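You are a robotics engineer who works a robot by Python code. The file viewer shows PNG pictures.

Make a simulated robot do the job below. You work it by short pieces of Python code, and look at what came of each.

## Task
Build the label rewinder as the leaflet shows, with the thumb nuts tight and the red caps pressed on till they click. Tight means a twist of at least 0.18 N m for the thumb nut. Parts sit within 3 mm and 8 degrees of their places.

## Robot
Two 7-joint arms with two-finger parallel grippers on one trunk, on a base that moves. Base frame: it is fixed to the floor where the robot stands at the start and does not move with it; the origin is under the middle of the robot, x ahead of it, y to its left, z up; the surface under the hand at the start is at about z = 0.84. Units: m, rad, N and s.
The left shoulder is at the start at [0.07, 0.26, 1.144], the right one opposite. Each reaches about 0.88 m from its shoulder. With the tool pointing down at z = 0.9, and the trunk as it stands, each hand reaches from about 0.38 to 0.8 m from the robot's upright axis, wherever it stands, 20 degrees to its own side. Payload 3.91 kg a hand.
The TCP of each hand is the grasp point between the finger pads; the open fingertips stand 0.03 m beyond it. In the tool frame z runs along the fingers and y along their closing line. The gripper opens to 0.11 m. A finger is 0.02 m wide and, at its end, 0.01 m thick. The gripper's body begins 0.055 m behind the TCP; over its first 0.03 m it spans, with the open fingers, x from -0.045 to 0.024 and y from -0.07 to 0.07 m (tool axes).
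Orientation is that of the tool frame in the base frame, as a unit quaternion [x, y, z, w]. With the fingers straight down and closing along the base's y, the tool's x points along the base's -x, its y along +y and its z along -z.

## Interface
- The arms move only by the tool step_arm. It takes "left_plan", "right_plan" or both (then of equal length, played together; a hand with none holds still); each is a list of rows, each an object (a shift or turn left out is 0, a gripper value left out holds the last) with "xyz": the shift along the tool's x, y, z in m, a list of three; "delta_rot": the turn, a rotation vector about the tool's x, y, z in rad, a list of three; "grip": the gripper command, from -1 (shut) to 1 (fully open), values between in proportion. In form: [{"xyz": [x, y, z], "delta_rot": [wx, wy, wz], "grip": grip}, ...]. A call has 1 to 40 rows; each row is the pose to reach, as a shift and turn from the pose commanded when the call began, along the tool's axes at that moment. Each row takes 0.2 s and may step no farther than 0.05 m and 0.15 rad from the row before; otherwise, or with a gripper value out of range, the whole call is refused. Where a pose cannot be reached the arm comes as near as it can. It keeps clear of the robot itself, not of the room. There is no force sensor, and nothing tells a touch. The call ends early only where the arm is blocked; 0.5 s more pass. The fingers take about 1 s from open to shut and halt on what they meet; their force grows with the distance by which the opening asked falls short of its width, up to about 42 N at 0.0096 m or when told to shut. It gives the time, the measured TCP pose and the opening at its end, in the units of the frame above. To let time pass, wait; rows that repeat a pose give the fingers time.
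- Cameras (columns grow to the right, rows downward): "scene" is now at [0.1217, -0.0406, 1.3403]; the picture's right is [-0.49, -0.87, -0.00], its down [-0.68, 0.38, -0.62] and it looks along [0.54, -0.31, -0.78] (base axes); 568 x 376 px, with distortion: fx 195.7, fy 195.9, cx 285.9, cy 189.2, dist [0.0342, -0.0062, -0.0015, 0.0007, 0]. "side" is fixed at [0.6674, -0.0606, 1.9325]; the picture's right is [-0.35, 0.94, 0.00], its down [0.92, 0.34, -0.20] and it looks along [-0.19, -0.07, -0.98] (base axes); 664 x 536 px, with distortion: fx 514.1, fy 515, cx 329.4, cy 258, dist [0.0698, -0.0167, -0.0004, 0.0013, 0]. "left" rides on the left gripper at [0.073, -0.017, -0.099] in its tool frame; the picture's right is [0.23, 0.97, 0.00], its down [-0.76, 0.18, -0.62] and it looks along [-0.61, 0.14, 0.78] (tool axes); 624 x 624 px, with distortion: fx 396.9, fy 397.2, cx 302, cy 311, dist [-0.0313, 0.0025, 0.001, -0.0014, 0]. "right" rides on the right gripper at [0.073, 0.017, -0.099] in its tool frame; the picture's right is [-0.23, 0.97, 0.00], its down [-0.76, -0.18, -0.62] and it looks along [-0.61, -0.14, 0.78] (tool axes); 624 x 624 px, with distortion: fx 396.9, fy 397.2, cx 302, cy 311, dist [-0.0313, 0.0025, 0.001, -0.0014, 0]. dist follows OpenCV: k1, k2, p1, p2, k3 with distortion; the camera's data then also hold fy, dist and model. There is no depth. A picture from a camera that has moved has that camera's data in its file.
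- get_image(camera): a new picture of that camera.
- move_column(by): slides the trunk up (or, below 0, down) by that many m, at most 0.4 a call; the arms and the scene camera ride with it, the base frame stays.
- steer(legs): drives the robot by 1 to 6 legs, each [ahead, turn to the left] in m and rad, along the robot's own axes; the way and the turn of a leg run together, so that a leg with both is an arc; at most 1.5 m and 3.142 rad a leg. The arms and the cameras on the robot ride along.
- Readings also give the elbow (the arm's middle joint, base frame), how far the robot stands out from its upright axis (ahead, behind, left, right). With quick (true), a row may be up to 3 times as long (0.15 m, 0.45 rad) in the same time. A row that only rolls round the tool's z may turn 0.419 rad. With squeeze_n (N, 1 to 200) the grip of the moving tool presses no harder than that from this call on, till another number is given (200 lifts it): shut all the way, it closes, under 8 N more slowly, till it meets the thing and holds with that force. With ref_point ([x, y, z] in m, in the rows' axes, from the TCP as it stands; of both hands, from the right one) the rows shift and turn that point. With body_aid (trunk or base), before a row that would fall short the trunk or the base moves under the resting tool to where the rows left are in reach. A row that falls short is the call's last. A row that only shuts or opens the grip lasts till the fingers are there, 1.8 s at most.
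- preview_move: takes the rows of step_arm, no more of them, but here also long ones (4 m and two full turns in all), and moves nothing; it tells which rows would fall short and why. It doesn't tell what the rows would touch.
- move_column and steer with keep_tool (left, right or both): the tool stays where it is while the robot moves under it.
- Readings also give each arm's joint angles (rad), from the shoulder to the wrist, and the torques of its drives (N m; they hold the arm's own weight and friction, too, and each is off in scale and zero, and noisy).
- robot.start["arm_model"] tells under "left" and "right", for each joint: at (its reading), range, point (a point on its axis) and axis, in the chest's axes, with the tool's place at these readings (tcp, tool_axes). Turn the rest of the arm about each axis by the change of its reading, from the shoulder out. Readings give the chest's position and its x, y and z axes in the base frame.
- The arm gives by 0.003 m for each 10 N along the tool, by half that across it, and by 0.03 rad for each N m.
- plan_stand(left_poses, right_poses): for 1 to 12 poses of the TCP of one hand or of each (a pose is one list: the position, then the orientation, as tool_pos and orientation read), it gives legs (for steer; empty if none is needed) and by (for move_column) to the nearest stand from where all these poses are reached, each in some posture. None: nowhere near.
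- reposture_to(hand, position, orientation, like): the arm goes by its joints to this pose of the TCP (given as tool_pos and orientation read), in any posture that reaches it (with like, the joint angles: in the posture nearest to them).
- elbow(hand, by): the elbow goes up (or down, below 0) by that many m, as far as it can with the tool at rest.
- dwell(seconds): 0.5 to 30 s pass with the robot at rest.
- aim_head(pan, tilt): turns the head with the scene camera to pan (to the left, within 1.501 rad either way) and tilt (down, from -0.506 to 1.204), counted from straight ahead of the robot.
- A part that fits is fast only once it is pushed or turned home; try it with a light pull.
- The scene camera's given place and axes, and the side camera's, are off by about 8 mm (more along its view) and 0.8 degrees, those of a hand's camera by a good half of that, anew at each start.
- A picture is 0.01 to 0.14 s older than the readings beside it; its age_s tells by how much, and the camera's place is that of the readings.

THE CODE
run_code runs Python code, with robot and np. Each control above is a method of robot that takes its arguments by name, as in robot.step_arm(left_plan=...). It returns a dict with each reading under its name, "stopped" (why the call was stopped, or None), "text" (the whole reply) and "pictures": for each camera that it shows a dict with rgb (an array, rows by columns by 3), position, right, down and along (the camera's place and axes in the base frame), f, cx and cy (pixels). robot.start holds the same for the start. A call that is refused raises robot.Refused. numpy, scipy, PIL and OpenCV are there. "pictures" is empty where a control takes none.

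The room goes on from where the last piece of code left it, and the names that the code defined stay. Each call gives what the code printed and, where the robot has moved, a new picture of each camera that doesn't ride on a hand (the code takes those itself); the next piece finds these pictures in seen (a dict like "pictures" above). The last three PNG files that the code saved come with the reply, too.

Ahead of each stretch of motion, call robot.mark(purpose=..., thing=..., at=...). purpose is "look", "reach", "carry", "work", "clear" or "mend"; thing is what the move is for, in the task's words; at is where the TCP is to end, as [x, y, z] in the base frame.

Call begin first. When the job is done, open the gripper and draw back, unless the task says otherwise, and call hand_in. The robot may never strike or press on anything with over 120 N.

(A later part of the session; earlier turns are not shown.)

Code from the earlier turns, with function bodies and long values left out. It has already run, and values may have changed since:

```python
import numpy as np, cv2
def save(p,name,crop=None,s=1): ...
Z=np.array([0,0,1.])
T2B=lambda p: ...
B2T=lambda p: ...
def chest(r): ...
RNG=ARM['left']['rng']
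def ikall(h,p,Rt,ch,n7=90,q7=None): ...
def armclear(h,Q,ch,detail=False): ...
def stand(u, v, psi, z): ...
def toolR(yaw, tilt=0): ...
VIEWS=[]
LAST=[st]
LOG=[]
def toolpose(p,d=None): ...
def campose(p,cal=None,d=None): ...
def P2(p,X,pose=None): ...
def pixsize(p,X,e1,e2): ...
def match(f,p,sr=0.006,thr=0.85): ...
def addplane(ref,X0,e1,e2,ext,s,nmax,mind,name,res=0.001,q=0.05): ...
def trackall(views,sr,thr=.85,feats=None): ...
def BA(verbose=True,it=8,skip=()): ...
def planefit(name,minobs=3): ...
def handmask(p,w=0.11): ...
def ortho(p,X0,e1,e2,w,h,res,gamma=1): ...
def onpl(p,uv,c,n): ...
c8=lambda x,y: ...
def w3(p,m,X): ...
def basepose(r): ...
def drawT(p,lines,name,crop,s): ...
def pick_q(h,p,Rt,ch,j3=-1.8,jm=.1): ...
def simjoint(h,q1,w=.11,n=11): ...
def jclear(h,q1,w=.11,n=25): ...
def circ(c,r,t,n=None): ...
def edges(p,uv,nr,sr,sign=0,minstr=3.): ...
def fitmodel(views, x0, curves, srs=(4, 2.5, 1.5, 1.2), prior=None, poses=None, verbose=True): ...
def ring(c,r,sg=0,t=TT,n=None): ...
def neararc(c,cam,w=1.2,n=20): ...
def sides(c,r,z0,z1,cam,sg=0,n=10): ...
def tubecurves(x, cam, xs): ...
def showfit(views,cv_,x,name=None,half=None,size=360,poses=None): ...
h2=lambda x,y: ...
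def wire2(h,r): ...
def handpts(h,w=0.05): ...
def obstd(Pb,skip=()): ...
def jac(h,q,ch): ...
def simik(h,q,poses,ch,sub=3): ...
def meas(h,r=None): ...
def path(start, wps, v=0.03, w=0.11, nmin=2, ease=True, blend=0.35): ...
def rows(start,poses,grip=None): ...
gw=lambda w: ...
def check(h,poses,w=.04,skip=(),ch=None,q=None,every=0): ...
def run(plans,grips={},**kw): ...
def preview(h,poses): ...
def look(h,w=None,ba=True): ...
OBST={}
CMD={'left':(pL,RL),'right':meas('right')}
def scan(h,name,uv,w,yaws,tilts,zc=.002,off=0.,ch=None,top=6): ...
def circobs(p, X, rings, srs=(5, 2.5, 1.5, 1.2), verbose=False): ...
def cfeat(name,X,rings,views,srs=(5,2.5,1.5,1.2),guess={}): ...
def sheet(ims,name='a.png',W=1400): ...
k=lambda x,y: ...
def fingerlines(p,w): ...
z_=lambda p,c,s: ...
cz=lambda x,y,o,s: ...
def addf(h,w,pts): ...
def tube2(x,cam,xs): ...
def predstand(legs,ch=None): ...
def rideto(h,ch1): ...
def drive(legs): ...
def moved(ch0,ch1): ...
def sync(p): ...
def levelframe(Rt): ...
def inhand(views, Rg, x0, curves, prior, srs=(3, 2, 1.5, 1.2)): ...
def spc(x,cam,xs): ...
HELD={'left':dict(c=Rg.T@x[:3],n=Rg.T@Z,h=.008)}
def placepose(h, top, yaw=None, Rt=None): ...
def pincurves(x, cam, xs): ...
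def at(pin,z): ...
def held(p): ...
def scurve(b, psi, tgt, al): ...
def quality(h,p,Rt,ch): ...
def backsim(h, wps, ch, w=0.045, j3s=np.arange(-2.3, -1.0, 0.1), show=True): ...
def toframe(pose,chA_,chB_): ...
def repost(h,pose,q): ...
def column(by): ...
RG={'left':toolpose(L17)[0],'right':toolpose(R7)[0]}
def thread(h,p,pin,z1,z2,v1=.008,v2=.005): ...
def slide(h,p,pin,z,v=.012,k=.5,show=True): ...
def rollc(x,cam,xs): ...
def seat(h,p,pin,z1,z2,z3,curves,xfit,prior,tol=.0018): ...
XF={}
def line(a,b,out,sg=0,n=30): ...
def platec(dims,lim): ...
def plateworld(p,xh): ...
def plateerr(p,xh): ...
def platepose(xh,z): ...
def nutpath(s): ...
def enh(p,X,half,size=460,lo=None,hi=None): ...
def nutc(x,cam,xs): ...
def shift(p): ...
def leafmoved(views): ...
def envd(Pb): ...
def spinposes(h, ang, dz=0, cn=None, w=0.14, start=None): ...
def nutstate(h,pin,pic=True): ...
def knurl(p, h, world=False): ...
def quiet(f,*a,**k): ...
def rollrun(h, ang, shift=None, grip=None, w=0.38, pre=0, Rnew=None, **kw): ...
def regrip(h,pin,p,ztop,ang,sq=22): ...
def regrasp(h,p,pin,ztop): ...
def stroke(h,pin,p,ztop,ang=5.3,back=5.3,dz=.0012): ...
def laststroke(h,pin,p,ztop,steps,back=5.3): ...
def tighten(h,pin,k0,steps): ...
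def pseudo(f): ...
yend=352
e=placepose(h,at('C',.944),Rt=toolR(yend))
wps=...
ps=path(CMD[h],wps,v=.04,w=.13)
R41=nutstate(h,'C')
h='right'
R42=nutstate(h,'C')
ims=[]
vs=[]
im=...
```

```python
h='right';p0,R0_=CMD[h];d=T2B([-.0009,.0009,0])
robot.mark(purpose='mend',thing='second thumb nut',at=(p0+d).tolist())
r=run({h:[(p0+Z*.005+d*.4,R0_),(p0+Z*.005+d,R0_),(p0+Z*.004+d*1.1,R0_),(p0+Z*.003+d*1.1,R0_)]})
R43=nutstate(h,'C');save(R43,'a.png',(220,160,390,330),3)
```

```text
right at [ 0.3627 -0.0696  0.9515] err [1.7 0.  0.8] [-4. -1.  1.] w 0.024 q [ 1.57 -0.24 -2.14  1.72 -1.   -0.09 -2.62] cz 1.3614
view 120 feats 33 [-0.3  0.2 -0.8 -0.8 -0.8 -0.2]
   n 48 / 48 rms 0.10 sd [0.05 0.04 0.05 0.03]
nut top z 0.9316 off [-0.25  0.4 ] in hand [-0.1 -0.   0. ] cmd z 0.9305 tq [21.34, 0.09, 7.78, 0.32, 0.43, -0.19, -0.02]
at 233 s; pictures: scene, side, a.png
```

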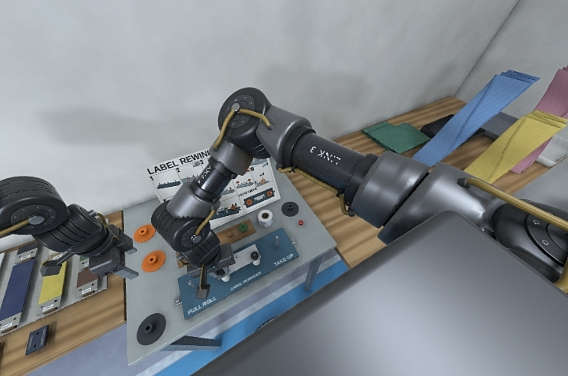

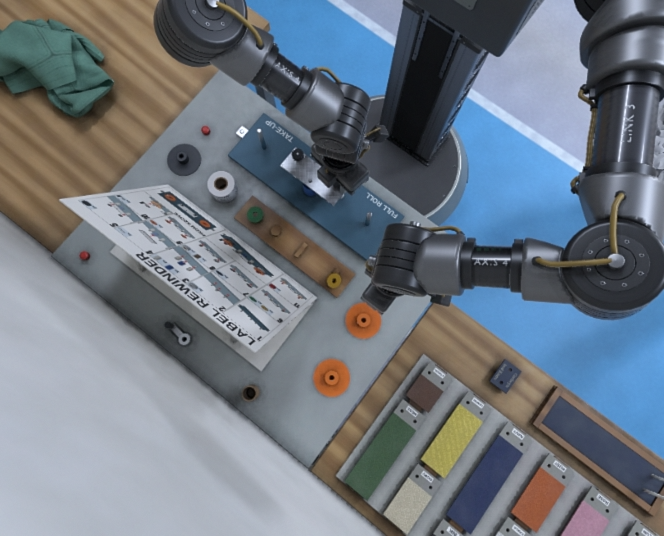

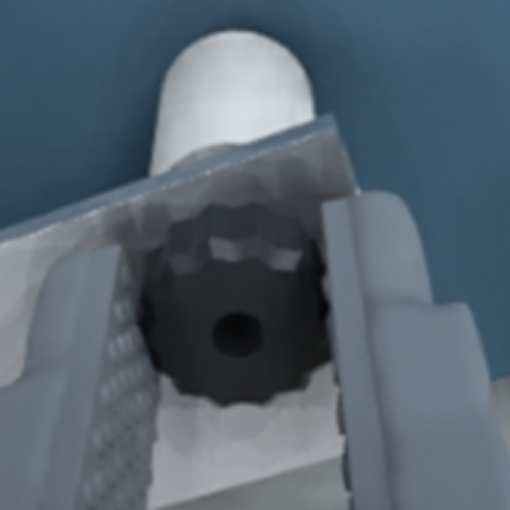

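```python
h='right';p0,R0_=CMD[h]
robot.mark(purpose='work',thing='second thumb nut',at=(p0-Z*.009).tolist())
r=run({h:path(CMD[h],[(p0-Z*.0078,R0_,.004)])});R44=nutstate(h,'C')
c,n=held(R44);print(c[2],(B2T(n)*1000).round())
ps=spinposes(h,5.3,dz=-.001);print(len(ps));Q=check(h,ps,.025,skip=('pinC','rolC'),every=10)
```

```text
right at [ 0.3608 -0.0706  0.9472] err [-0.2 -0.9  4.3] [-4. -3. -1.] w 0.024 q [ 1.56 -0.24 -2.15  1.71 -1.   -0.09 -2.63] cz 1.3609
view 121 feats 31 [ 0.1 -0.1  0.1  0.4  0.6 -0.9]
   n 38 / 48 rms 0.13 sd [0.06 0.05 0.05 0.04]
nut top z 0.9258 off [-0.62  0.51] in hand [-0.1  0.   0. ] cmd z 0.9227 tq [19.32, 0.4, 6.46, 1.1, 0.79, -0.14, -0.07]
0.9257799298672964 [  -2.   -2. 1000.]
39
right 39 rows; ikerr 0.0 jm 0.02(j5) hand [391. 197. 195.] arm [392. 284. 287. 272. 127. 112.] {'rolB': 24, 'pinB': 33} low 0.9118 q [ 1.26 -0.13 -1.75  1.62 -1.44 -0.32  2.49]
    [ 0.361 -0.07   0.943] [ 1.55 -0.25 -2.14  1.69 -1.01 -0.09 -2.57] [446. 208. 204.] [395. 284. 287.]
    [ 0.362 -0.069  0.943] [ 1.42 -0.19 -1.96  1.65 -1.23 -0.18 -1.27] [439. 199. 197.] [393. 285. 288.]
    [ 0.363 -0.069  0.942] [ 1.3  -0.14 -1.8   1.61 -1.39 -0.27  0.06] [391. 198. 199.] [392. 284. 288.]
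    [ 0.362 -0.07   0.942] [ 1.26 -0.13 -1.75  1.61 -1.44 -0.31  1.44] [434. 197. 196.] [393. 285. 289.]
    [ 0.361 -0.07   0.942] [ 1.26 -0.13 -1.75  1.62 -1.44 -0.32  2.49] [438. 199. 198.] [394. 286. 291.]
at 234 s; pictures: scene, side
```

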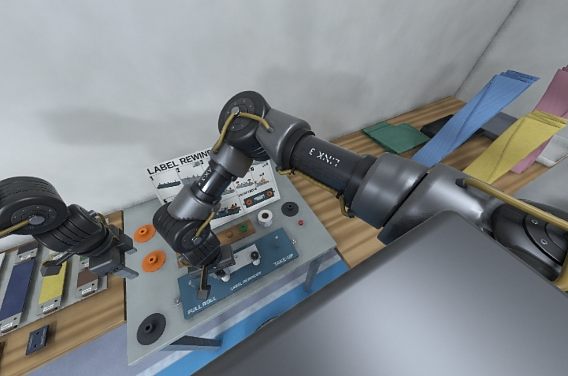

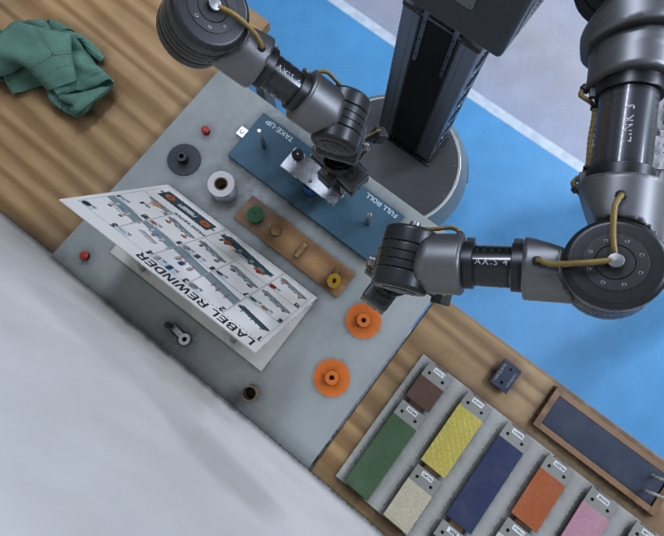

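```python
h='right';k0=quiet(knurl,R44,h)[1]
r=rollrun(h,5.3,w=.28);R45=nutstate(h,'C');print(k0,quiet(knurl,R45,h)[1])
sheet([z_(p_,(220,160,390,330),3) for p_ in (R44,R45)],W=1020)
```

```text
right at [ 0.3615 -0.0713  0.9457] err [ 0.4 -1.6  2.8] [ 4. -1.  2.] w 0.024 q [ 1.41 -0.17 -1.94  1.67 -1.25 -0.2   2.58] cz 1.3602
view 122 feats 26 [-0.2  0.1  2.7 -0.4  0.   0.2]
   n 34 / 48 rms 0.11 sd [0.07 0.06 0.05 0.05]
nut top z 0.9247 off [-0.42  0.48] in hand [-0.3 -0.1  0. ] cmd z 0.9227 tq [18.91, -0.96, 8.2, 1.86, 1.07, 0.27, -0.04]
(14, np.float64(0.45), np.float64(10.4)) (14, np.float64(0.43), np.float64(11.1))
at 238 s; pictures: scene, side, a.png
```

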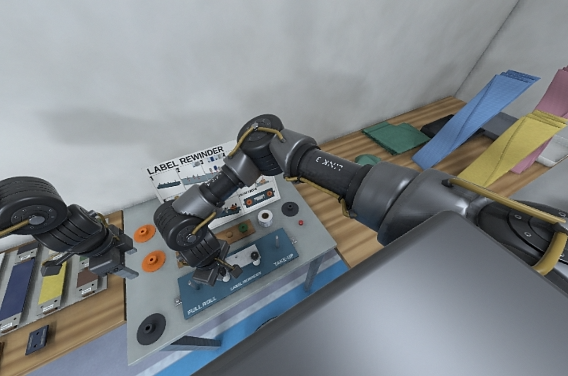

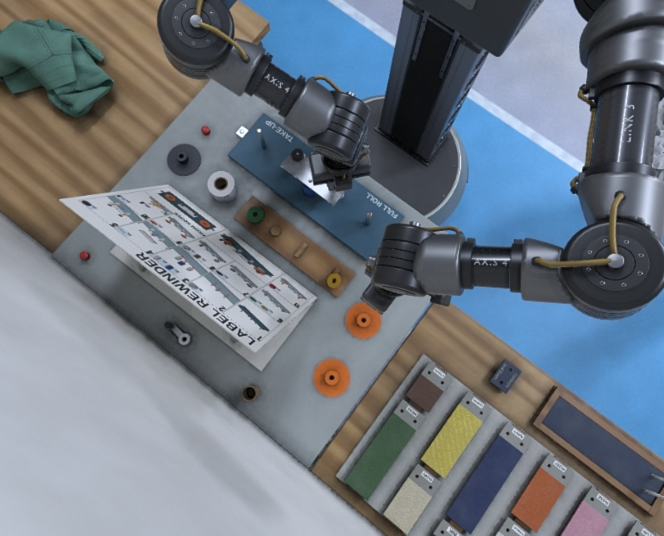

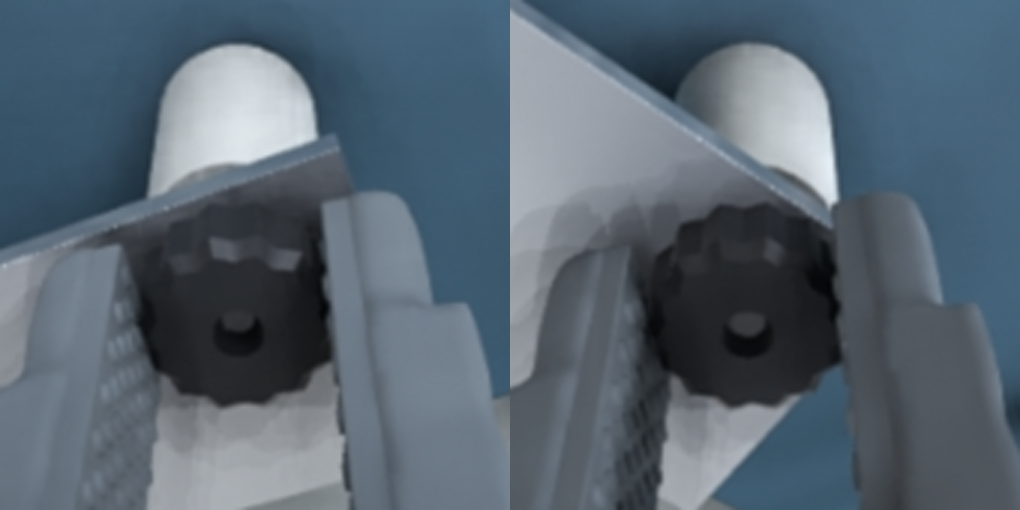

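```python
h='right';p=R45;zt=.9249
for i in range(3):
    p=stroke(h,'C',p,zt);zt-=.00085
    if LAST[0]['right_joint torques'][6]>.15:break
R46=p
```

```text
right at [ 0.3618 -0.0712  0.9452] err [ 0.7 -1.5  0.3] [ 2. -4.  2.] w 0.0343 q [ 1.41 -0.17 -1.94  1.67 -1.25 -0.2   2.58] cz 1.3603
right at [ 0.3617 -0.0702  0.9485] err [-0.8 -0.1  2.1] [-2.  0.  1.] w 0.0343 q [ 1.56 -0.24 -2.14  1.7  -1.01 -0.08 -2.64] cz 1.3613
stud in tool [-0.8 -0.5 22.3]
right at [ 0.3618 -0.0703  0.9483] err [-0.8 -0.2  1.9] [ 2. -0.  1.] w 0.0249 q [ 1.56 -0.24 -2.14  1.7  -1.01 -0.08 -2.64] cz 1.3613
right at [ 0.3627 -0.0703  0.9467] err [ 0.2 -0.2  1.5] [ 2. -1. -0.] w 0.0248 q [ 1.39 -0.16 -1.91  1.66 -1.28 -0.21  2.56] cz 1.3612
view 125 feats 26 [-0.2 -0.   0.9  0.2 -0.1 -0.3]
   n 32 / 48 rms 0.13 sd [0.08 0.06 0.05 0.06]
nut top z 0.9240 off [-0.37  0.43] in hand [-0.2  0.   0. ] cmd z 0.9229 tq [23.35, -0.36, 9.75, 1.28, -0.03, -0.42, 0.0]
knurl (14, np.float64(0.45), np.float64(7.2)) (14, np.float64(0.43), np.float64(9.0))
right at [ 0.3623 -0.0703  0.948 ] err [-0.2 -0.2  1.7] [ 2. -1.  2.] w 0.0341 q [ 1.39 -0.16 -1.91  1.66 -1.28 -0.21  2.56] cz 1.3613
right at [ 0.3624 -0.07    0.9449] err [-0.5  0.6 -0.7] [-2. -2. -5.] w 0.0341 q [ 1.54 -0.24 -2.13  1.69 -1.02 -0.1  -2.66] cz 1.3651
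stud in tool [-0.2 -1.1 22.1]
right at [ 0.362  -0.0707  0.9474] err [-0.9 -0.2  1.9] [-4. -1.  1.] w 0.0244 q [ 1.54 -0.23 -2.13  1.69 -1.02 -0.09 -2.65] cz 1.3651
right at [ 0.363  -0.0708  0.9464] err [ 0.1 -0.3  2. ] [ 3. -3. -0.] w 0.024 q [ 1.38 -0.16 -1.9   1.65 -1.29 -0.22  2.55] cz 1.363
view 128 feats 26 [-0.3  0.1 -0.1 -0.2 -0.2 -0.4]
   n 32 / 48 rms 0.11 sd [0.07 0.06 0.05 0.05]
nut top z 0.9237 off [-0.87 -0.  ] in hand [ 0.8  0.1 -0. ] cmd z 0.9222 tq [22.07, -0.76, 8.32, 1.85, 0.15, -0.35, -0.05]
knurl (14, np.float64(0.46), np.float64(-12.5)) (14, np.float64(0.47), np.float64(11.8))
right at [ 0.3643 -0.0712  0.9462] err [ 1.3 -0.6  0.4] [ 3. -3. -0.] w 0.0344 q [ 1.38 -0.16 -1.9   1.65 -1.29 -0.22  2.55] cz 1.363
right at [ 0.363  -0.0716  0.9449] err [-0.  -0.7  0.2] [-0. -2. -3.] w 0.0344 q [ 1.54 -0.23 -2.12  1.7  -1.04 -0.1  -2.66] cz 1.3611
stud in tool [ 0.2  0.1 22.1]
right at [ 0.3633 -0.0712  0.9454] err [ 0.3 -0.4  0.7] [-2. -2. -3.] w 0.0249 q [ 1.54 -0.23 -2.12  1.69 -1.04 -0.1  -2.66] cz 1.3611
right at [ 0.3631 -0.0696  0.9454] err [0.1 1.2 1.9] [-0. -6.  4.] w 0.0248 q [ 1.4  -0.16 -1.94  1.66 -1.24 -0.2   2.56] cz 1.3617
view 131 feats 26 [-0.1  0.   0.5 -0.2  0.  -0.4]
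   n 31 / 48 rms 0.08 sd [0.08 0.05 0.05 0.05]
nut top z 0.9228 off [-0.75  0.07] in hand [ 1.3  0.1 -0. ] cmd z 0.9214 tq [21.95, 0.57, 7.51, 1.11, -0.53, -0.14, -0.02]
knurl (14, np.float64(0.45), np.float64(-9.7)) (14, np.float64(0.41), np.float64(-8.5))
at 268 s; pictures: scene, side, a.png
```

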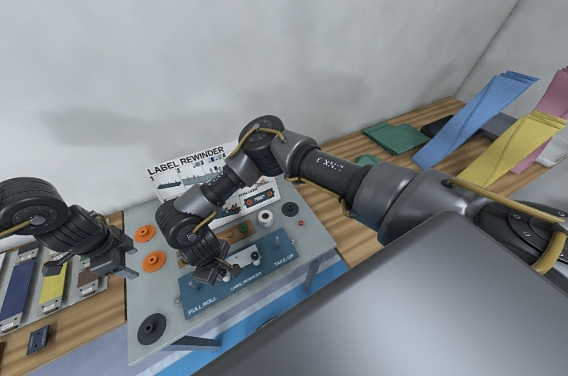

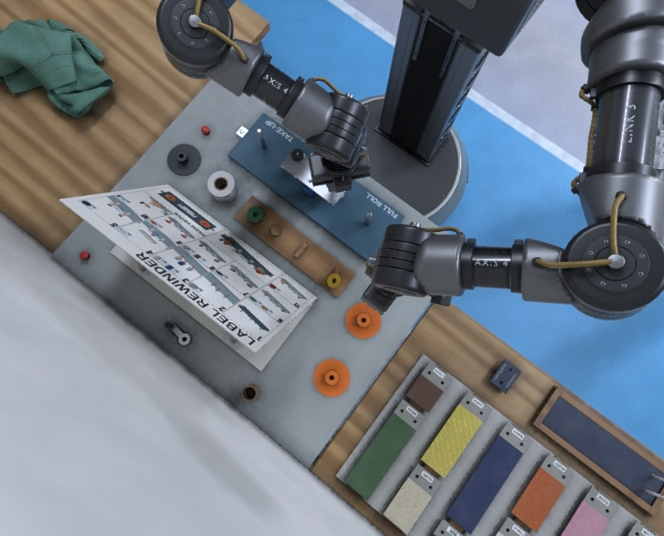

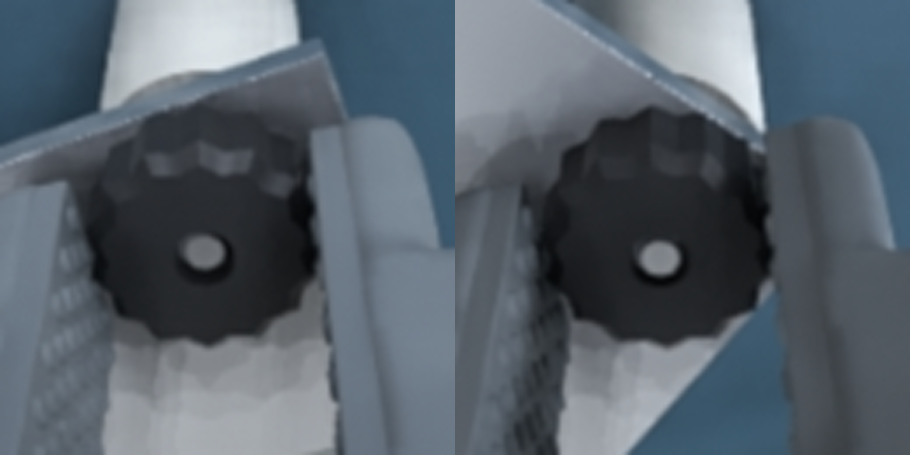

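```python
h='right';zt=.9225
regrip(h,'C',R46,zt,5.35);p1=quiet(look,h)
r=run({h:[CMD[h]]},{h:-1},squeeze_n=40);Rt,t=toolpose(p1);RG[h]=Rt;HELD[h]['c']=np.array([0,0,t[2]-zt]);HELD[h]['n']=Rt.T@Z;XF[h]=np.r_[Rt@HELD[h]['c'],.0032]
q=look(h,ba=False);k0=quiet(knurl,q,h)[1][2];print(k0)
r=rollrun(h,4.3,shift=-Z*.0008,w=.28);R47=nutstate(h,'C');k1=quiet(knurl,R47,h)[1][2];print(k0,k1)
sheet([z_(p_,(240,190,370,320),3.5) for p_ in (q,R47)],W=910)
```

```text
right at [ 0.3632 -0.0708  0.947 ] err [0.2 0.  2.2] [-0. -6. -2.] w 0.034 q [ 1.42 -0.17 -1.95  1.67 -1.23 -0.19  2.57] cz 1.3599
right at [ 0.363  -0.0716  0.9458] err [ 0.2 -0.5  1.8] [ 2. -2. -2.] w 0.034 q [ 1.54 -0.23 -2.12  1.7  -1.04 -0.1  -2.71] cz 1.3586
right at [ 0.3633 -0.071   0.9457] err [0.5 0.1 1.7] [ 2. -2. -4.] w 0.024 q [ 1.54 -0.23 -2.12  1.7  -1.04 -0.09 -2.71] cz 1.3586
-4.5
right at [ 0.3633 -0.0704  0.9456] err [0.5 0.7 2.4] [ 6. -6. -9.] w 0.0236 q [ 1.42 -0.17 -1.96  1.67 -1.22 -0.19  1.51] cz 1.363
view 134 feats 15 [ 0.   0.   0.1 -0.4  0.3 -0.4]
   n 48 / 48 rms 0.12 sd [0.04 0.04 0.05 0.02]
nut top z 0.9219 off [-0.2   0.27] in hand [ 0.8  0.  -0. ] cmd z 0.9205 tq [23.88, 1.68, 7.26, 0.63, -0.79, -0.73, 0.41]
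-4.5 -6.4
at 278 s; pictures: scene, side, a.png
```

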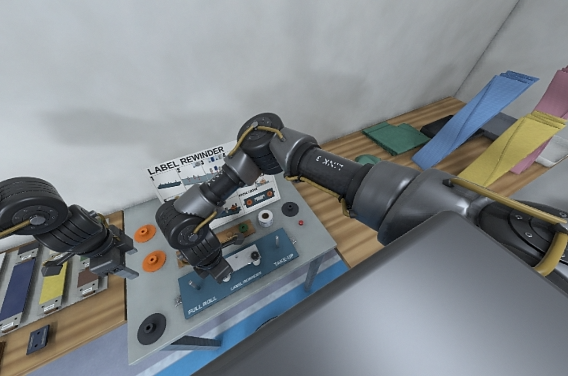

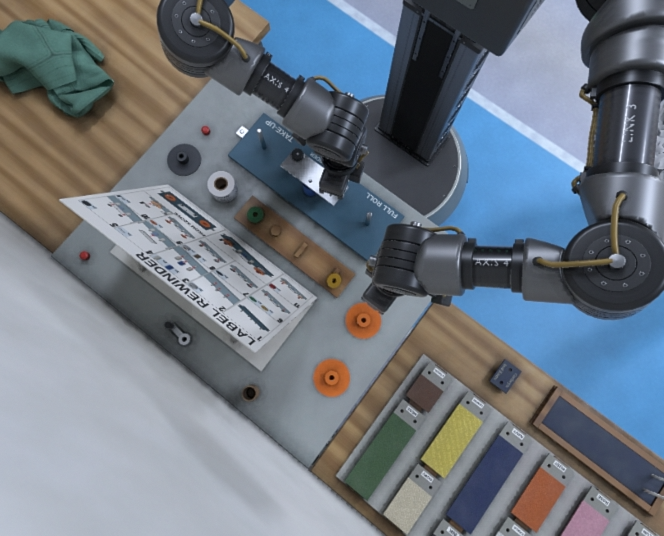

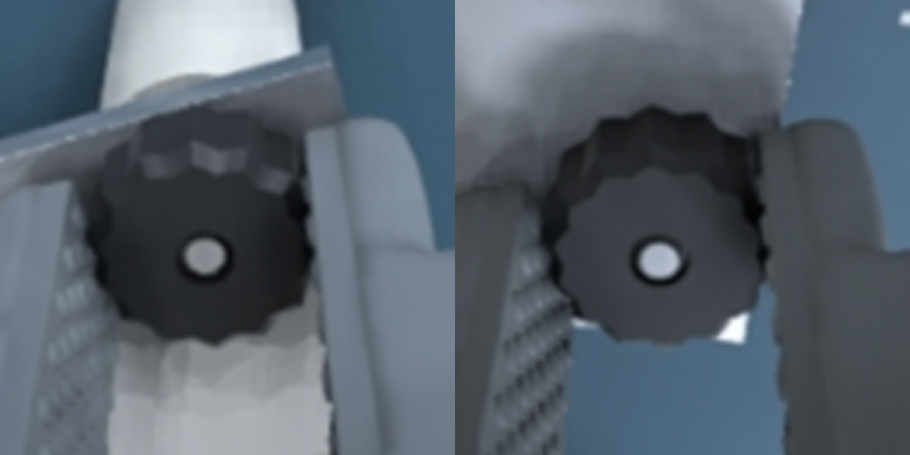

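```python
pseudo(stand);pseudo(armclear)
print(RNG.T)
ch=chest(LAST[0]);print(B2T(ch[1]),basepose(LAST[0]), B2T(stand(-.017,-.122,.014,1.362)[1]))
def jm_best(h,p,Rt,ch,n=120):
    Q=ikall(h,p,Rt,ch,n)
    if len(Q):Q=Q[(Q[:,2]<-1.2)&(Q[:,1]<1.57)&(Q[:,3]>.4)]
    if not len(Q):return -1,None
    m=np.minimum(Q-RNG[:,0],RNG[:,1]-Q)[:,:6].min(1);i=m.argmax();return m[i],Q[i]
tasks=[('left','pinL',(.3766,.0193,.89)),('left','pinLhi',(.3766,.0193,.99)),('left','pinR',(.377,-.2702,.89)),('left','pinRhi',(.377,-.2702,.99)),('left','green',(.512,-.186,.88)),('left','yellow',(.52,.04,.88)),('left','d1',(.3405,.166,.88)),('left','roll',(.507,-.281,.89)),('left','or1',(.682,.159,.875)),('left','core',(.8,.0475,.89)),('left','crank',(.795,-.132,.872)),('left','red1',(.427,-.397,.872)),
('right','pinR',(.377,-.2702,.89)),('right','pinL',(.3766,.0193,.95)),('right','d2',(.509,-.39,.88)),('right','red1',(.427,-.397,.872)),('right','red2',(.8,-.415,.872))]
print(' '*16+' '.join('%7s'%(h[0]+':'+n)[:7] for h,n,_ in tasks))
for ur in (-.06,-.017,.04,.10):
  for psi in (0,-10,-20,-30):
    ch=stand(ur,-.122,np.radians(psi),1.362)
    print('%6.3f %4d     '%(ur,psi)+' '.join('%7.2f'%jm_best(h,T2B(p),toolR(-90 if h=='left' else 90),ch)[0] for h,n,p in tasks))
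```

```text
stand (u, v, psi, z)
Rz + NULL th np radians + NULL|self psi () + () T2B + NULL u, v z ()

armclear (h, Q, ch, detail=False)
fkb + NULL h, Q ch () =F
np concatenate + NULL|self F 'W6' [] None None None [] P6 Tr + NULL F 'R6' [] () @ + F 'W5' [] None None None [] P5 Tr + NULL F 'R5' [] () @ + F 'E' [] None None None [] P4 Tr + NULL F 'R4' [] () @ + 1 () =P
envd + NULL P () min + NULL|self 1 () =d, P (Ellipsis, 2) [] 0.97 - min + NULL|self 1 () =dz
np linspace + NULL|self 0 1 6 () None None None None [] =t, F 'S' [] F 'E' [] None None None [] F 'S' [] - t * + =Pu
envd + NULL Pu () min + NULL|self (1, 2) () 0.07 - =du
ch =Rc, tc P, tc - Rc @ =Pc
np minimum + NULL|self sbox + NULL Pc (-0.12, -0.19, -0.22) (0.115, 0.19, 0.07) () sbox + NULL Pc (-0.08, -0.1, 0) (0.16, 0.1, 0.28) () () min + NULL|self 1 () =dc
Pu None None 3 None [] tc - Rc @ =Puc np minimum + NULL|self dc sbox + NULL Puc (-0.12, -0.19, -0.22) (0.115, 0.19, 0.07) () min + NULL|self 1 () 0.055 - () =dc
detail ? np column_stack + NULL|self d, du dz, dc ()
np minimum + NULL|self np minimum + NULL|self d min + NULL|self 1 () du () np minimum + NULL|self dz, dc () ()

[[-1.1519 -0.4014 -2.5656  0.0349 -1.4661 -2.0071 -3.002 ]
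 [ 2.9671  2.5656  2.5656  2.5133  1.4661  2.0071  3.002 ]]
[-0.0149 -0.1192  1.363 ] (array([-0.0149, -0.1192]), np.float64(0.013602301966156416)) [-0.017 -0.122  1.362]
                 l:pinL l:pinLh  l:pinR l:pinRh l:green l:yello    l:d1  l:roll   l:or1  l:core l:crank  l:red1  r:pinR  r:pinL    r:d2  r:red1  r:red2
-0.060    0        0.45    0.38   -1.00   -1.00   -1.00    0.47    0.48   -1.00   -1.00   -1.00   -1.00   -1.00    0.42   -1.00    0.47    0.47   -1.00
-0.060  -10        0.45    0.38   -1.00   -1.00   -1.00    0.47    0.47   -1.00   -1.00   -1.00   -1.00   -1.00    0.41   -1.00    0.47    0.47   -1.00
-0.060  -20        0.44    0.39   -1.00   -1.00   -1.00    0.46    0.47   -1.00   -1.00   -1.00   -1.00   -1.00    0.41   -1.00    0.47    0.48   -1.00
-0.060  -30        0.44    0.40   -1.00   -1.00   -1.00    0.46    0.47   -1.00   -1.00   -1.00   -1.00   -1.00    0.40   -1.00    0.48    0.48   -1.00
-0.017    0        0.37    0.26   -1.00   -1.00    0.08    0.44    0.37   -1.00   -1.00   -1.00   -1.00   -1.00    0.42    0.01    0.47    0.48   -1.00
-0.017  -10        0.37    0.27   -1.00   -1.00    0.09    0.45    0.36   -1.00   -1.00   -1.00   -1.00   -1.00    0.43    0.00    0.47    0.48   -1.00
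-0.017  -20        0.36    0.28   -1.00   -1.00    0.09    0.45    0.36   -1.00   -1.00   -1.00   -1.00   -1.00    0.43    0.00    0.47    0.48   -1.00
-0.017  -30        0.35    0.29    0.00   -1.00    0.10    0.46    0.36   -1.00   -1.00   -1.00   -1.00   -1.00    0.43    0.00    0.47    0.47   -1.00
 0.040    0        0.37   -1.00    0.06   -1.00    0.18    0.42    0.28   -1.00    0.44   -1.00   -1.00   -1.00    0.29   -1.00    0.45    0.46   -1.00
 0.040  -10        0.38   -1.00    0.07   -1.00    0.18    0.43    0.27   -1.00    0.45   -1.00   -1.00   -1.00    0.28   -1.00    0.44    0.46   -1.00
 0.040  -20        0.39   -1.00    0.07   -1.00    0.19    0.43    0.27   -1.00    0.46   -1.00   -1.00   -1.00    0.29   -1.00    0.44    0.46   -1.00
 0.040  -30        0.40   -1.00    0.07   -1.00    0.19    0.44    0.26   -1.00    0.47   -1.00   -1.00   -1.00    0.30   -1.00    0.44    0.45   -1.00
 0.100    0        0.16   -1.00    0.12   -1.00    0.20    0.40   -1.00   -1.00    0.50   -1.00   -1.00   -1.00    0.31   -1.00    0.47    0.42   -1.00
 0.100  -10        0.12   -1.00    0.12   -1.00    0.19    0.40   -1.00   -1.00    0.49   -1.00   -1.00   -1.00    0.30   -1.00    0.46    0.42   -1.00
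 0.100  -20        0.11   -1.00    0.12   -1.00    0.20    0.41   -1.00   -1.00    0.49   -1.00   -1.00   -1.00    0.28   -1.00    0.46    0.42   -1.00
 0.100  -30        0.13   -1.00    0.11   -1.00    0.20    0.41   -1.00   -1.00    0.49   -1.00   -1.00   -1.00    0.25   -1.00    0.45    0.42   -1.00
at 278 s; pictures: none, as the robot has not moved
```

```python
print(' '*16+' '.join('%7s'%(h[0]+':'+n)[:7] for h,n,_ in tasks))
for ur in (-.06,-.017,.04,.10,.15):
  for psi in (0,-10,-20,-30,-40):
    ch=stand(ur,-.12,psi,1.362)
    print('%6.3f %4d     '%(ur,psi)+' '.join('%7.2f'%jm_best(h,T2B(p),toolR(-90 if h=='left' else 90),ch)[0] for h,n,p in tasks))
```

```text
l:pinL l:pinLh  l:pinR l:pinRh l:green l:yello    l:d1  l:roll   l:or1  l:core l:crank  l:red1  r:pinR  r:pinL    r:d2  r:red1  r:red2
-0.060    0        0.44    0.39   -1.00   -1.00   -1.00    0.47    0.46   -1.00   -1.00   -1.00   -1.00   -1.00    0.41    0.00    0.47    0.48   -1.00
-0.060  -10        0.45    0.38    0.17    0.18    0.28    0.46    0.40   -1.00   -1.00   -1.00   -1.00   -1.00    0.42   -1.00    0.44    0.45   -1.00
-0.060  -20        0.39   -1.00    0.34    0.34    0.47    0.50    0.38    0.28    0.33   -1.00   -1.00   -1.00    0.32   -1.00    0.10    0.46   -1.00
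-0.060  -30        0.33   -1.00    0.45    0.38    0.47    0.50    0.32    0.46    0.54   -1.00   -1.00    0.22    0.13   -1.00   -1.00    0.19   -1.00
-0.060  -40        0.24   -1.00    0.43    0.42    0.46    0.57   -1.00    0.47    0.61   -1.00   -1.00    0.45   -1.00   -1.00   -1.00   -1.00   -1.00
-0.017    0        0.36    0.28   -1.00   -1.00    0.07    0.45    0.36   -1.00   -1.00   -1.00   -1.00   -1.00    0.44    0.02    0.47    0.47   -1.00
-0.017  -10        0.31    0.08    0.16    0.16    0.34    0.45    0.36   -1.00    0.37   -1.00   -1.00   -1.00    0.40   -1.00    0.46    0.46   -1.00
-0.017  -20        0.35   -1.00    0.32    0.32    0.44    0.48    0.28    0.32    0.51   -1.00   -1.00   -1.00    0.34   -1.00    0.36    0.46   -1.00
-0.017  -30       -1.00   -1.00    0.40    0.36    0.46    0.51   -1.00    0.43    0.54   -1.00   -1.00    0.24    0.20   -1.00   -1.00    0.33   -1.00
-0.017  -40       -1.00   -1.00    0.43    0.36    0.47    0.48   -1.00    0.45    0.65    0.39   -1.00    0.45    0.02   -1.00   -1.00    0.07   -1.00
 0.040    0        0.39   -1.00    0.06   -1.00    0.17    0.43    0.23   -1.00    0.45   -1.00   -1.00   -1.00    0.29   -1.00    0.43    0.44   -1.00
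 0.040  -10        0.19    0.02    0.13    0.11    0.35    0.43   -1.00    0.13    0.51   -1.00   -1.00   -1.00    0.39   -1.00    0.47    0.42   -1.00
 0.040  -20       -1.00   -1.00    0.27    0.23    0.45    0.42   -1.00    0.34    0.53    0.00   -1.00   -1.00    0.36   -1.00    0.43    0.42   -1.00
 0.040  -30       -1.00   -1.00    0.38    0.33    0.44    0.41   -1.00    0.45    0.55    0.49    0.01    0.21    0.23   -1.00    0.26    0.42   -1.00
 0.040  -40       -1.00   -1.00    0.41    0.18    0.44    0.40   -1.00    0.44    0.62    0.52    0.50    0.40    0.10   -1.00   -1.00    0.24   -1.00
 0.100    0        0.11   -1.00    0.12   -1.00    0.20    0.41   -1.00   -1.00    0.49   -1.00   -1.00   -1.00    0.28   -1.00    0.44    0.41   -1.00
 0.100  -10       -1.00   -1.00    0.08    0.04    0.33    0.38    0.09    0.14    0.50    0.32   -1.00   -1.00    0.29   -1.00    0.43    0.37   -1.00
 0.100  -20       -1.00   -1.00    0.16    0.16    0.42    0.33   -1.00    0.30    0.51    0.47    0.19   -1.00    0.31   -1.00    0.44    0.42   -1.00
 0.100  -30       -1.00   -1.00    0.26    0.26    0.41    0.26   -1.00    0.42    0.56    0.52    0.47    0.17    0.24   -1.00    0.38    0.40   -1.00
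 0.100  -40       -1.00   -1.00    0.34    0.28    0.42    0.25   -1.00    0.43    0.72    0.53    0.50    0.32    0.13   -1.00    0.18    0.34   -1.00
 0.150    0        0.06   -1.00    0.10   -1.00    0.18    0.36    0.07   -1.00    0.47    0.34   -1.00   -1.00   -1.00   -1.00    0.37    0.23    0.39
 0.150  -10        0.10   -1.00    0.07   -1.00    0.29    0.34   -1.00    0.12    0.48    0.45    0.11   -1.00    0.12   -1.00    0.41    0.29   -1.00
 0.150  -20       -1.00   -1.00    0.12    0.07    0.41    0.20   -1.00    0.26    0.55    0.47    0.46   -1.00    0.29   -1.00    0.42    0.35   -1.00
 0.150  -30       -1.00   -1.00    0.17    0.09    0.36   -1.00   -1.00    0.39    0.54    0.50    0.51    0.11    0.24   -1.00    0.44    0.39   -1.00
 0.150  -40       -1.00   -1.00    0.24   -1.00    0.36    0.13   -1.00    0.35    0.61    0.52    0.52    0.26    0.16   -1.00    0.29    0.38   -1.00
at 278 s; pictures: none, as the robot has not moved
```

```python
t_=robot.start['text'];i=t_.find('trunk');print([t_[m.start()-80:m.start()+160] for m in __import__('re').finditer('trunk|column',t_)][:6])
print({k:v for k,v in LAST[0].items() if k not in('text',)})
print([ (w,r_['chest position'][2],r_['stopped'],r_['text'][:200]) for w,r_ in LOG if w=='column'])
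```

```text
['28, 9.6, 5.52, -3.56, 0.36, -0.1, -0.07]\nright_elbow: [0.1902, -0.4583, 1.4434]\ntrunk travel left (down, up): [-0.654, 0.286]\nrobot x, y, heading: [-0.0013, -0.001, 0.002]\nstands out: [0.5, 0.284, 0.323, 0.538]\nchest position: [-0.0001, 0.0']
{'stopped': None, 'clock': 277.6, 'left_tool_pos': [0.5047, -0.0164, 1.002], 'left_orientation': [0.805, 0.593, 0.001, -0.001], 'left_width': 0.0681, 'left_joint angles': [1.588, 0.574, -1.965, 1.77, -1.194, -0.061, 1.173], 'left_joint torques': [21.26, 0.19, 6.95, 1.35, 0.06, -0.04, 0.17], 'left_elbow': [0.4647, 0.1949, 1.355], 'right_tool_pos': [0.3253, -0.1764, 0.9456], 'right_orientation': [0.718, -0.696, 0.0, -0.004], 'right_width': 0.0236, 'right_joint angles': [1.415, -0.169, -1.96, 1.667, -1.215, -0.19, 1.508], 'right_joint torques': [23.88, 1.68, 7.26, 0.63, -0.79, -0.73, 0.41], 'right_elbow': [0.3166, -0.3974, 1.2934], "right joints allow a turn about the tool's z of": [1.571, -4.712], 'trunk travel left (down, up)': [-0.872, 0.068], 'robot x, y, heading': [-0.0492, -0.1097, -0.296], 'stands out': [0.563, 0.284, 0.519, 0.325], 'chest position': [-0.0501, -0.1092, 1.363], 'chest axes': [[0.9577, -0.2877, 0.0001], [0.2877, 0.9577, -0.0007], [0.0001, 0.0007, 1.0]], 'head pan, tilt': [-0.513, 0.899]}
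[('column', 1.4125, None, 'clock: 3.9\nleft_tool_pos: [0.3168, -0.0236, 1.4326]\nleft_orientation: [-0.001, 1.0, 0.0, 0.0]\nleft_width: 0.1102\nleft_joint angles: [2.429, 0.012, -1.478, 1.93, -1.271, 0.822, -2.62]\nleft_joint torque'), ('column', 1.3537, None, 'clock: 49.0\nleft_tool_pos: [0.4673, -0.1383, 0.9962]\nleft_orientation: [0.936, 0.353, 0.001, -0.001]\nleft_width: 0.0385\nleft_joint angles: [1.578, 0.59, -1.927, 1.745, -1.225, -0.054, 1.145]\nleft_join')]
at 278 s; pictures: none, as the robot has not moved
```

```python
tk=[('left','pinL',(.3766,.0193,.925)),('left','pinLhi',(.3766,.0193,.965)),('left','pinR',(.377,-.2702,.89)),('left','pinRhi',(.377,-.2702,.975)),('left','or2',(.548,.14,.875)),('left','core',(.795,.0475,.89)),('left','crank',(.795,-.132,.872)),('left','red1',(.427,-.397,.872)),
('right','pinR',(.377,-.2702,.94)),('right','pinL',(.3766,.0193,.95)),('right','crank',(.795,-.132,.872)),('right','red2',(.79,-.415,.872))]
print(' '*22+' '.join('%7s'%(h[0]+':'+n)[:7] for h,n,_ in tk))
for cz_ in (1.36,1.425):
 for ur,vr,psi in [(-.05,-.113,-17),(-.03,-.116,-15),(.08,-.15,-17),(.11,-.16,-17),(.14,-.17,-17),(.11,-.16,-10),(.14,-.17,-10),(.14,-.17,0),(.14,-.17,10),(.14,-.17,20),(.14,-.12,10),(.14,-.12,20)]:
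    ch=stand(ur,vr,psi,cz_)
    print('%5.3f %5.2f %5.2f %4d '%(cz_,ur,vr,psi)+' '.join('%7.2f'%jm_best(h,T2B(p),toolR(-90 if h=='left' else 90),ch)[0] for h,n,p in tk))
```

```text
l:pinL l:pinLh  l:pinR l:pinRh   l:or2  l:core l:crank  l:red1  r:pinR  r:pinL r:crank  r:red2
1.360 -0.05 -0.11  -17    0.32    0.04    0.28    0.29    0.54   -1.00   -1.00   -1.00    0.37   -1.00   -1.00   -1.00
1.360 -0.03 -0.12  -15    0.25   -1.00    0.23    0.23    0.49   -1.00   -1.00   -1.00    0.40   -1.00   -1.00   -1.00
1.360  0.08 -0.15  -17   -1.00   -1.00    0.20    0.16    0.50    0.46   -1.00    0.03    0.28   -1.00   -1.00   -1.00
1.360  0.11 -0.16  -17   -1.00   -1.00    0.17    0.14    0.49    0.48    0.43    0.04    0.27   -1.00   -1.00   -1.00
1.360  0.14 -0.17  -17   -1.00   -1.00    0.15    0.05    0.45    0.49    0.45    0.09    0.14   -1.00   -1.00   -1.00
1.360  0.11 -0.16  -10   -1.00   -1.00    0.11    0.09    0.44    0.45   -1.00   -1.00    0.27   -1.00   -1.00   -1.00
1.360  0.14 -0.17  -10   -1.00   -1.00    0.10    0.00    0.42    0.48    0.34   -1.00    0.07   -1.00   -1.00   -1.00
1.360  0.14 -0.17    0    0.00   -1.00    0.05   -1.00    0.45    0.40   -1.00   -1.00   -1.00   -1.00   -1.00    0.41
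1.360  0.14 -0.17   10   -1.00    0.02    0.08   -1.00    0.46   -1.00   -1.00   -1.00   -1.00   -1.00   -1.00    0.48
1.360  0.14 -0.17   20    0.12   -1.00    0.10   -1.00    0.44   -1.00   -1.00   -1.00   -1.00    0.04    0.44    0.52
1.360  0.14 -0.12   10   -1.00    0.10    0.06   -1.00    0.44   -1.00   -1.00   -1.00   -1.00   -1.00    0.15    0.50
1.360  0.14 -0.12   20    0.22    0.10   -1.00   -1.00    0.43   -1.00   -1.00   -1.00   -1.00    0.07    0.46    0.53
1.425 -0.05 -0.11  -17    0.42    0.30    0.27    0.28    0.59   -1.00   -1.00   -1.00    0.38   -1.00   -1.00   -1.00
1.425 -0.03 -0.12  -15    0.45    0.32    0.25    0.24    0.59   -1.00   -1.00   -1.00    0.42   -1.00   -1.00   -1.00
1.425  0.08 -0.15  -17    0.03   -1.00    0.26    0.19    0.60    0.15   -1.00    0.01    0.31   -1.00   -1.00   -1.00
1.425  0.11 -0.16  -17   -1.00   -1.00    0.24    0.17    0.63    0.54   -1.00    0.05    0.26   -1.00   -1.00   -1.00
1.425  0.14 -0.17  -17    0.12   -1.00    0.22    0.15    0.64    0.57    0.43    0.06    0.24   -1.00   -1.00   -1.00
1.425  0.11 -0.16  -10    0.13    0.08    0.23    0.11    0.57    0.12   -1.00   -1.00    0.35   -1.00   -1.00   -1.00
1.425  0.14 -0.17  -10   -1.00   -1.00    0.23    0.09    0.59    0.53   -1.00   -1.00    0.25   -1.00   -1.00   -1.00
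1.425  0.14 -0.17    0    0.15   -1.00    0.26   -1.00    0.56   -1.00   -1.00   -1.00    0.14    0.04   -1.00   -1.00
1.425  0.14 -0.17   10    0.25   -1.00    0.19    0.02    0.54   -1.00   -1.00   -1.00   -1.00    0.12   -1.00    0.53
1.425  0.14 -0.17   20    0.32    0.35    0.12    0.05    0.50   -1.00   -1.00   -1.00   -1.00    0.08    0.04    0.60
1.425  0.14 -0.12   10    0.32    0.29    0.07    0.05    0.49   -1.00   -1.00   -1.00    0.16    0.07   -1.00    0.56
1.425  0.14 -0.12   20    0.30    0.25   -1.00   -1.00    0.48   -1.00   -1.00   -1.00    0.01    0.14    0.50    0.61
at 278 s; pictures: none, as the robot has not moved
```

```python
h='right'
for n_,pin in (('nutA','A'),('nutC','C')):OBST[n_]=(*B2T(at(pin,0))[:2],.013,.922)
robot.mark(purpose='clear',thing='second thumb nut',at=T2B([.47,-.33,1.01]).tolist())
run({h:[CMD[h]]},{h:gw(.038)},squeeze_n=200)
column(.06)
ps=path(CMD[h],[(T2B([.47,-.33,1.0]),toolR(107))],v=.045);check(h,ps,.04)
r=run({h:ps},{h:gw(.045)})
legs=[[-.03,-.30]];ch1=predstand(legs);print(B2T(ch1[1]),{k:B2T(rideto(k,ch1)[0]) for k in CMD})
robot.mark(purpose='reach',thing='green washer',at=T2B([.512,-.186,.885]).tolist())
r=drive(legs)
L41=look('left');R48=look('right');sheet([L41['rgb'],R48['rgb']],W=1250)
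```

```text
right at [ 0.365  -0.0721  0.944 ] err [ 2.2 -0.9  0.8] [ 7.  7. -1.] w 0.0381 q [ 1.42 -0.18 -1.96  1.66 -1.23 -0.19  1.52] cz 1.3625
None [-0.0483, -0.1112, 1.4193]
right 9 rows; ikerr 0.1 jm 0.25(j5) hand [327. 126. 129.] arm [322. 221. 221. 311. 185. 120.] {'pinR': 40, 'nutA': 48} low 0.9700 q [ 1.51  0.47 -2.07  1.77 -1.06 -0.15  0.98]
right at [ 0.47   -0.3309  1.0037] err [ 0.  -0.9  3.7] [ 3. -0. -0.] w 0.0452 q [ 1.5   0.48 -2.06  1.76 -1.07 -0.15  0.98] cz 1.4234
[-0.0437 -0.1168  1.4234] {'left': array([ 0.5061, -0.0186,  1.0568]), 'right': array([ 0.357 , -0.4597,  1.    ])}
None [-0.0431 -0.1173] -16.0 {'left': array([ 5.4, -0.7,  4.4]), 'right': array([-1.2, -0.4,  5.4])}
view 135 feats 26 [ 0.4  0.5  0.5 -0.3  0.4 -0. ]
view 136 feats 2 [ 0.   0.1  0.2 -0.2  0.3 -0.1]
at 284 s; pictures: scene, side, a.png
```

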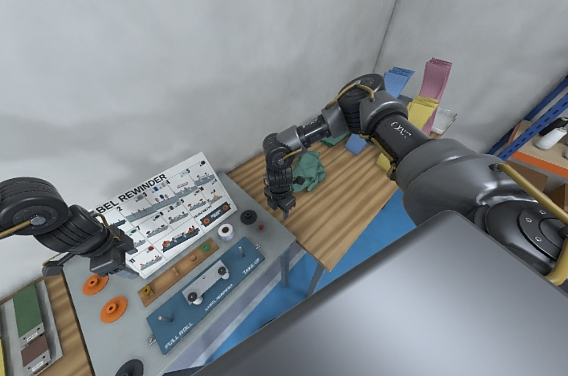

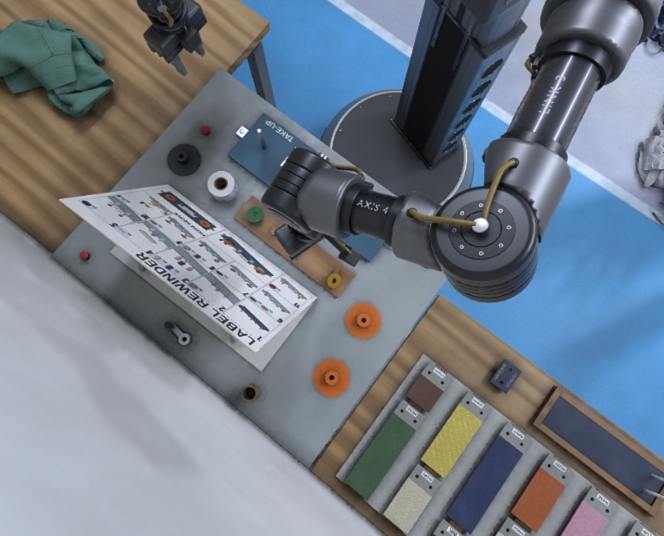

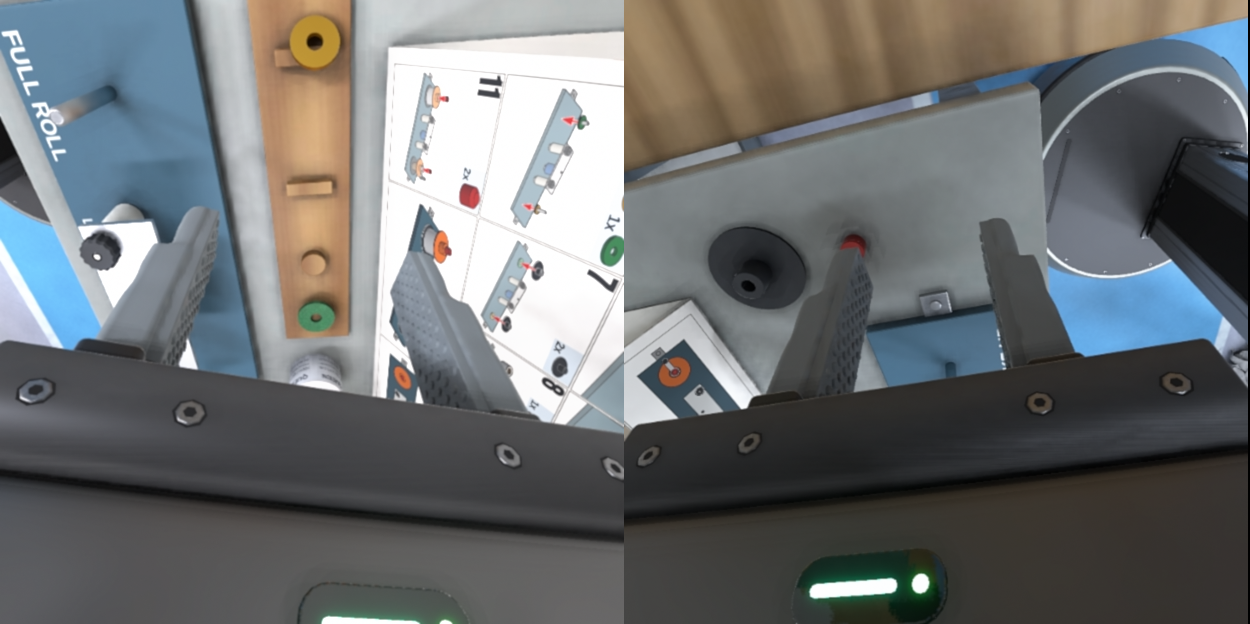

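```python
def crop(p,X,half_m,size=260):
    uv=P2(p,X);Rc,t=campose(p);half=half_m*p['f']/np.linalg.norm(X-t);s=size/2/half;M=np.array([[s,0,size/2-s*uv[0]],[0,s,size/2-s*uv[1]]])
    im=cv2.warpAffine(p['rgb'],M,(size,size),flags=cv2.INTER_CUBIC);cv2.putText(im,'%d %s'%(p['id'],p['cam'][0]),(3,16),0,.55,(255,0,0),2);return im,M
def colour_views(X,test,rad=.012):
    o=[]
    for p in VIEWS:
        if p['cam'] not in('left','right'):continue
        Rc,t=campose(p)
        if (X-t)@Rc[:,2]<.05:continue
        Xc=(X-t)@Rc
        if np.hypot(*Xc[:2])/Xc[2]>1.2:continue
        uv=P2(p,circ(X,rad,np.linspace(0,6.28,16)))
        if uv.min()<3 or uv.max()>620:continue
        c=p['rgb'][uv[:,1].astype(int),uv[:,0].astype(int)].astype(float);fr=np.mean(test(c))
        if fr>.6:o.append(p)
    return o
Xy=T2B([.52,.04,.862]);Xg=T2B([.512,-.186,.857])
vy=colour_views(Xy,lambda c:(c[:,0]>1.9*c[:,2]+15)&(c[:,1]>1.7*c[:,2]),.01);vg=colour_views(Xg,lambda c:c[:,1]>1.3*c[:,0],.01)
print([p['id'] for p in vy],[p['id'] for p in vg])
sheet([crop(p,Xy,.04)[0] for p in vy],'a.png',1300);sheet([crop(p,Xg,.04)[0] for p in vg],'b.png',1300)
```

```text
[2, 6, 7, 12, 16, 49, 58, 69, 80, 135] [3, 6, 7, 8, 11, 12, 16, 30, 31, 45, 46, 47, 48, 54, 56, 65, 66, 67, 68, 70, 110, 111, 135]
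at 284 s; pictures: a.png, b.png
```

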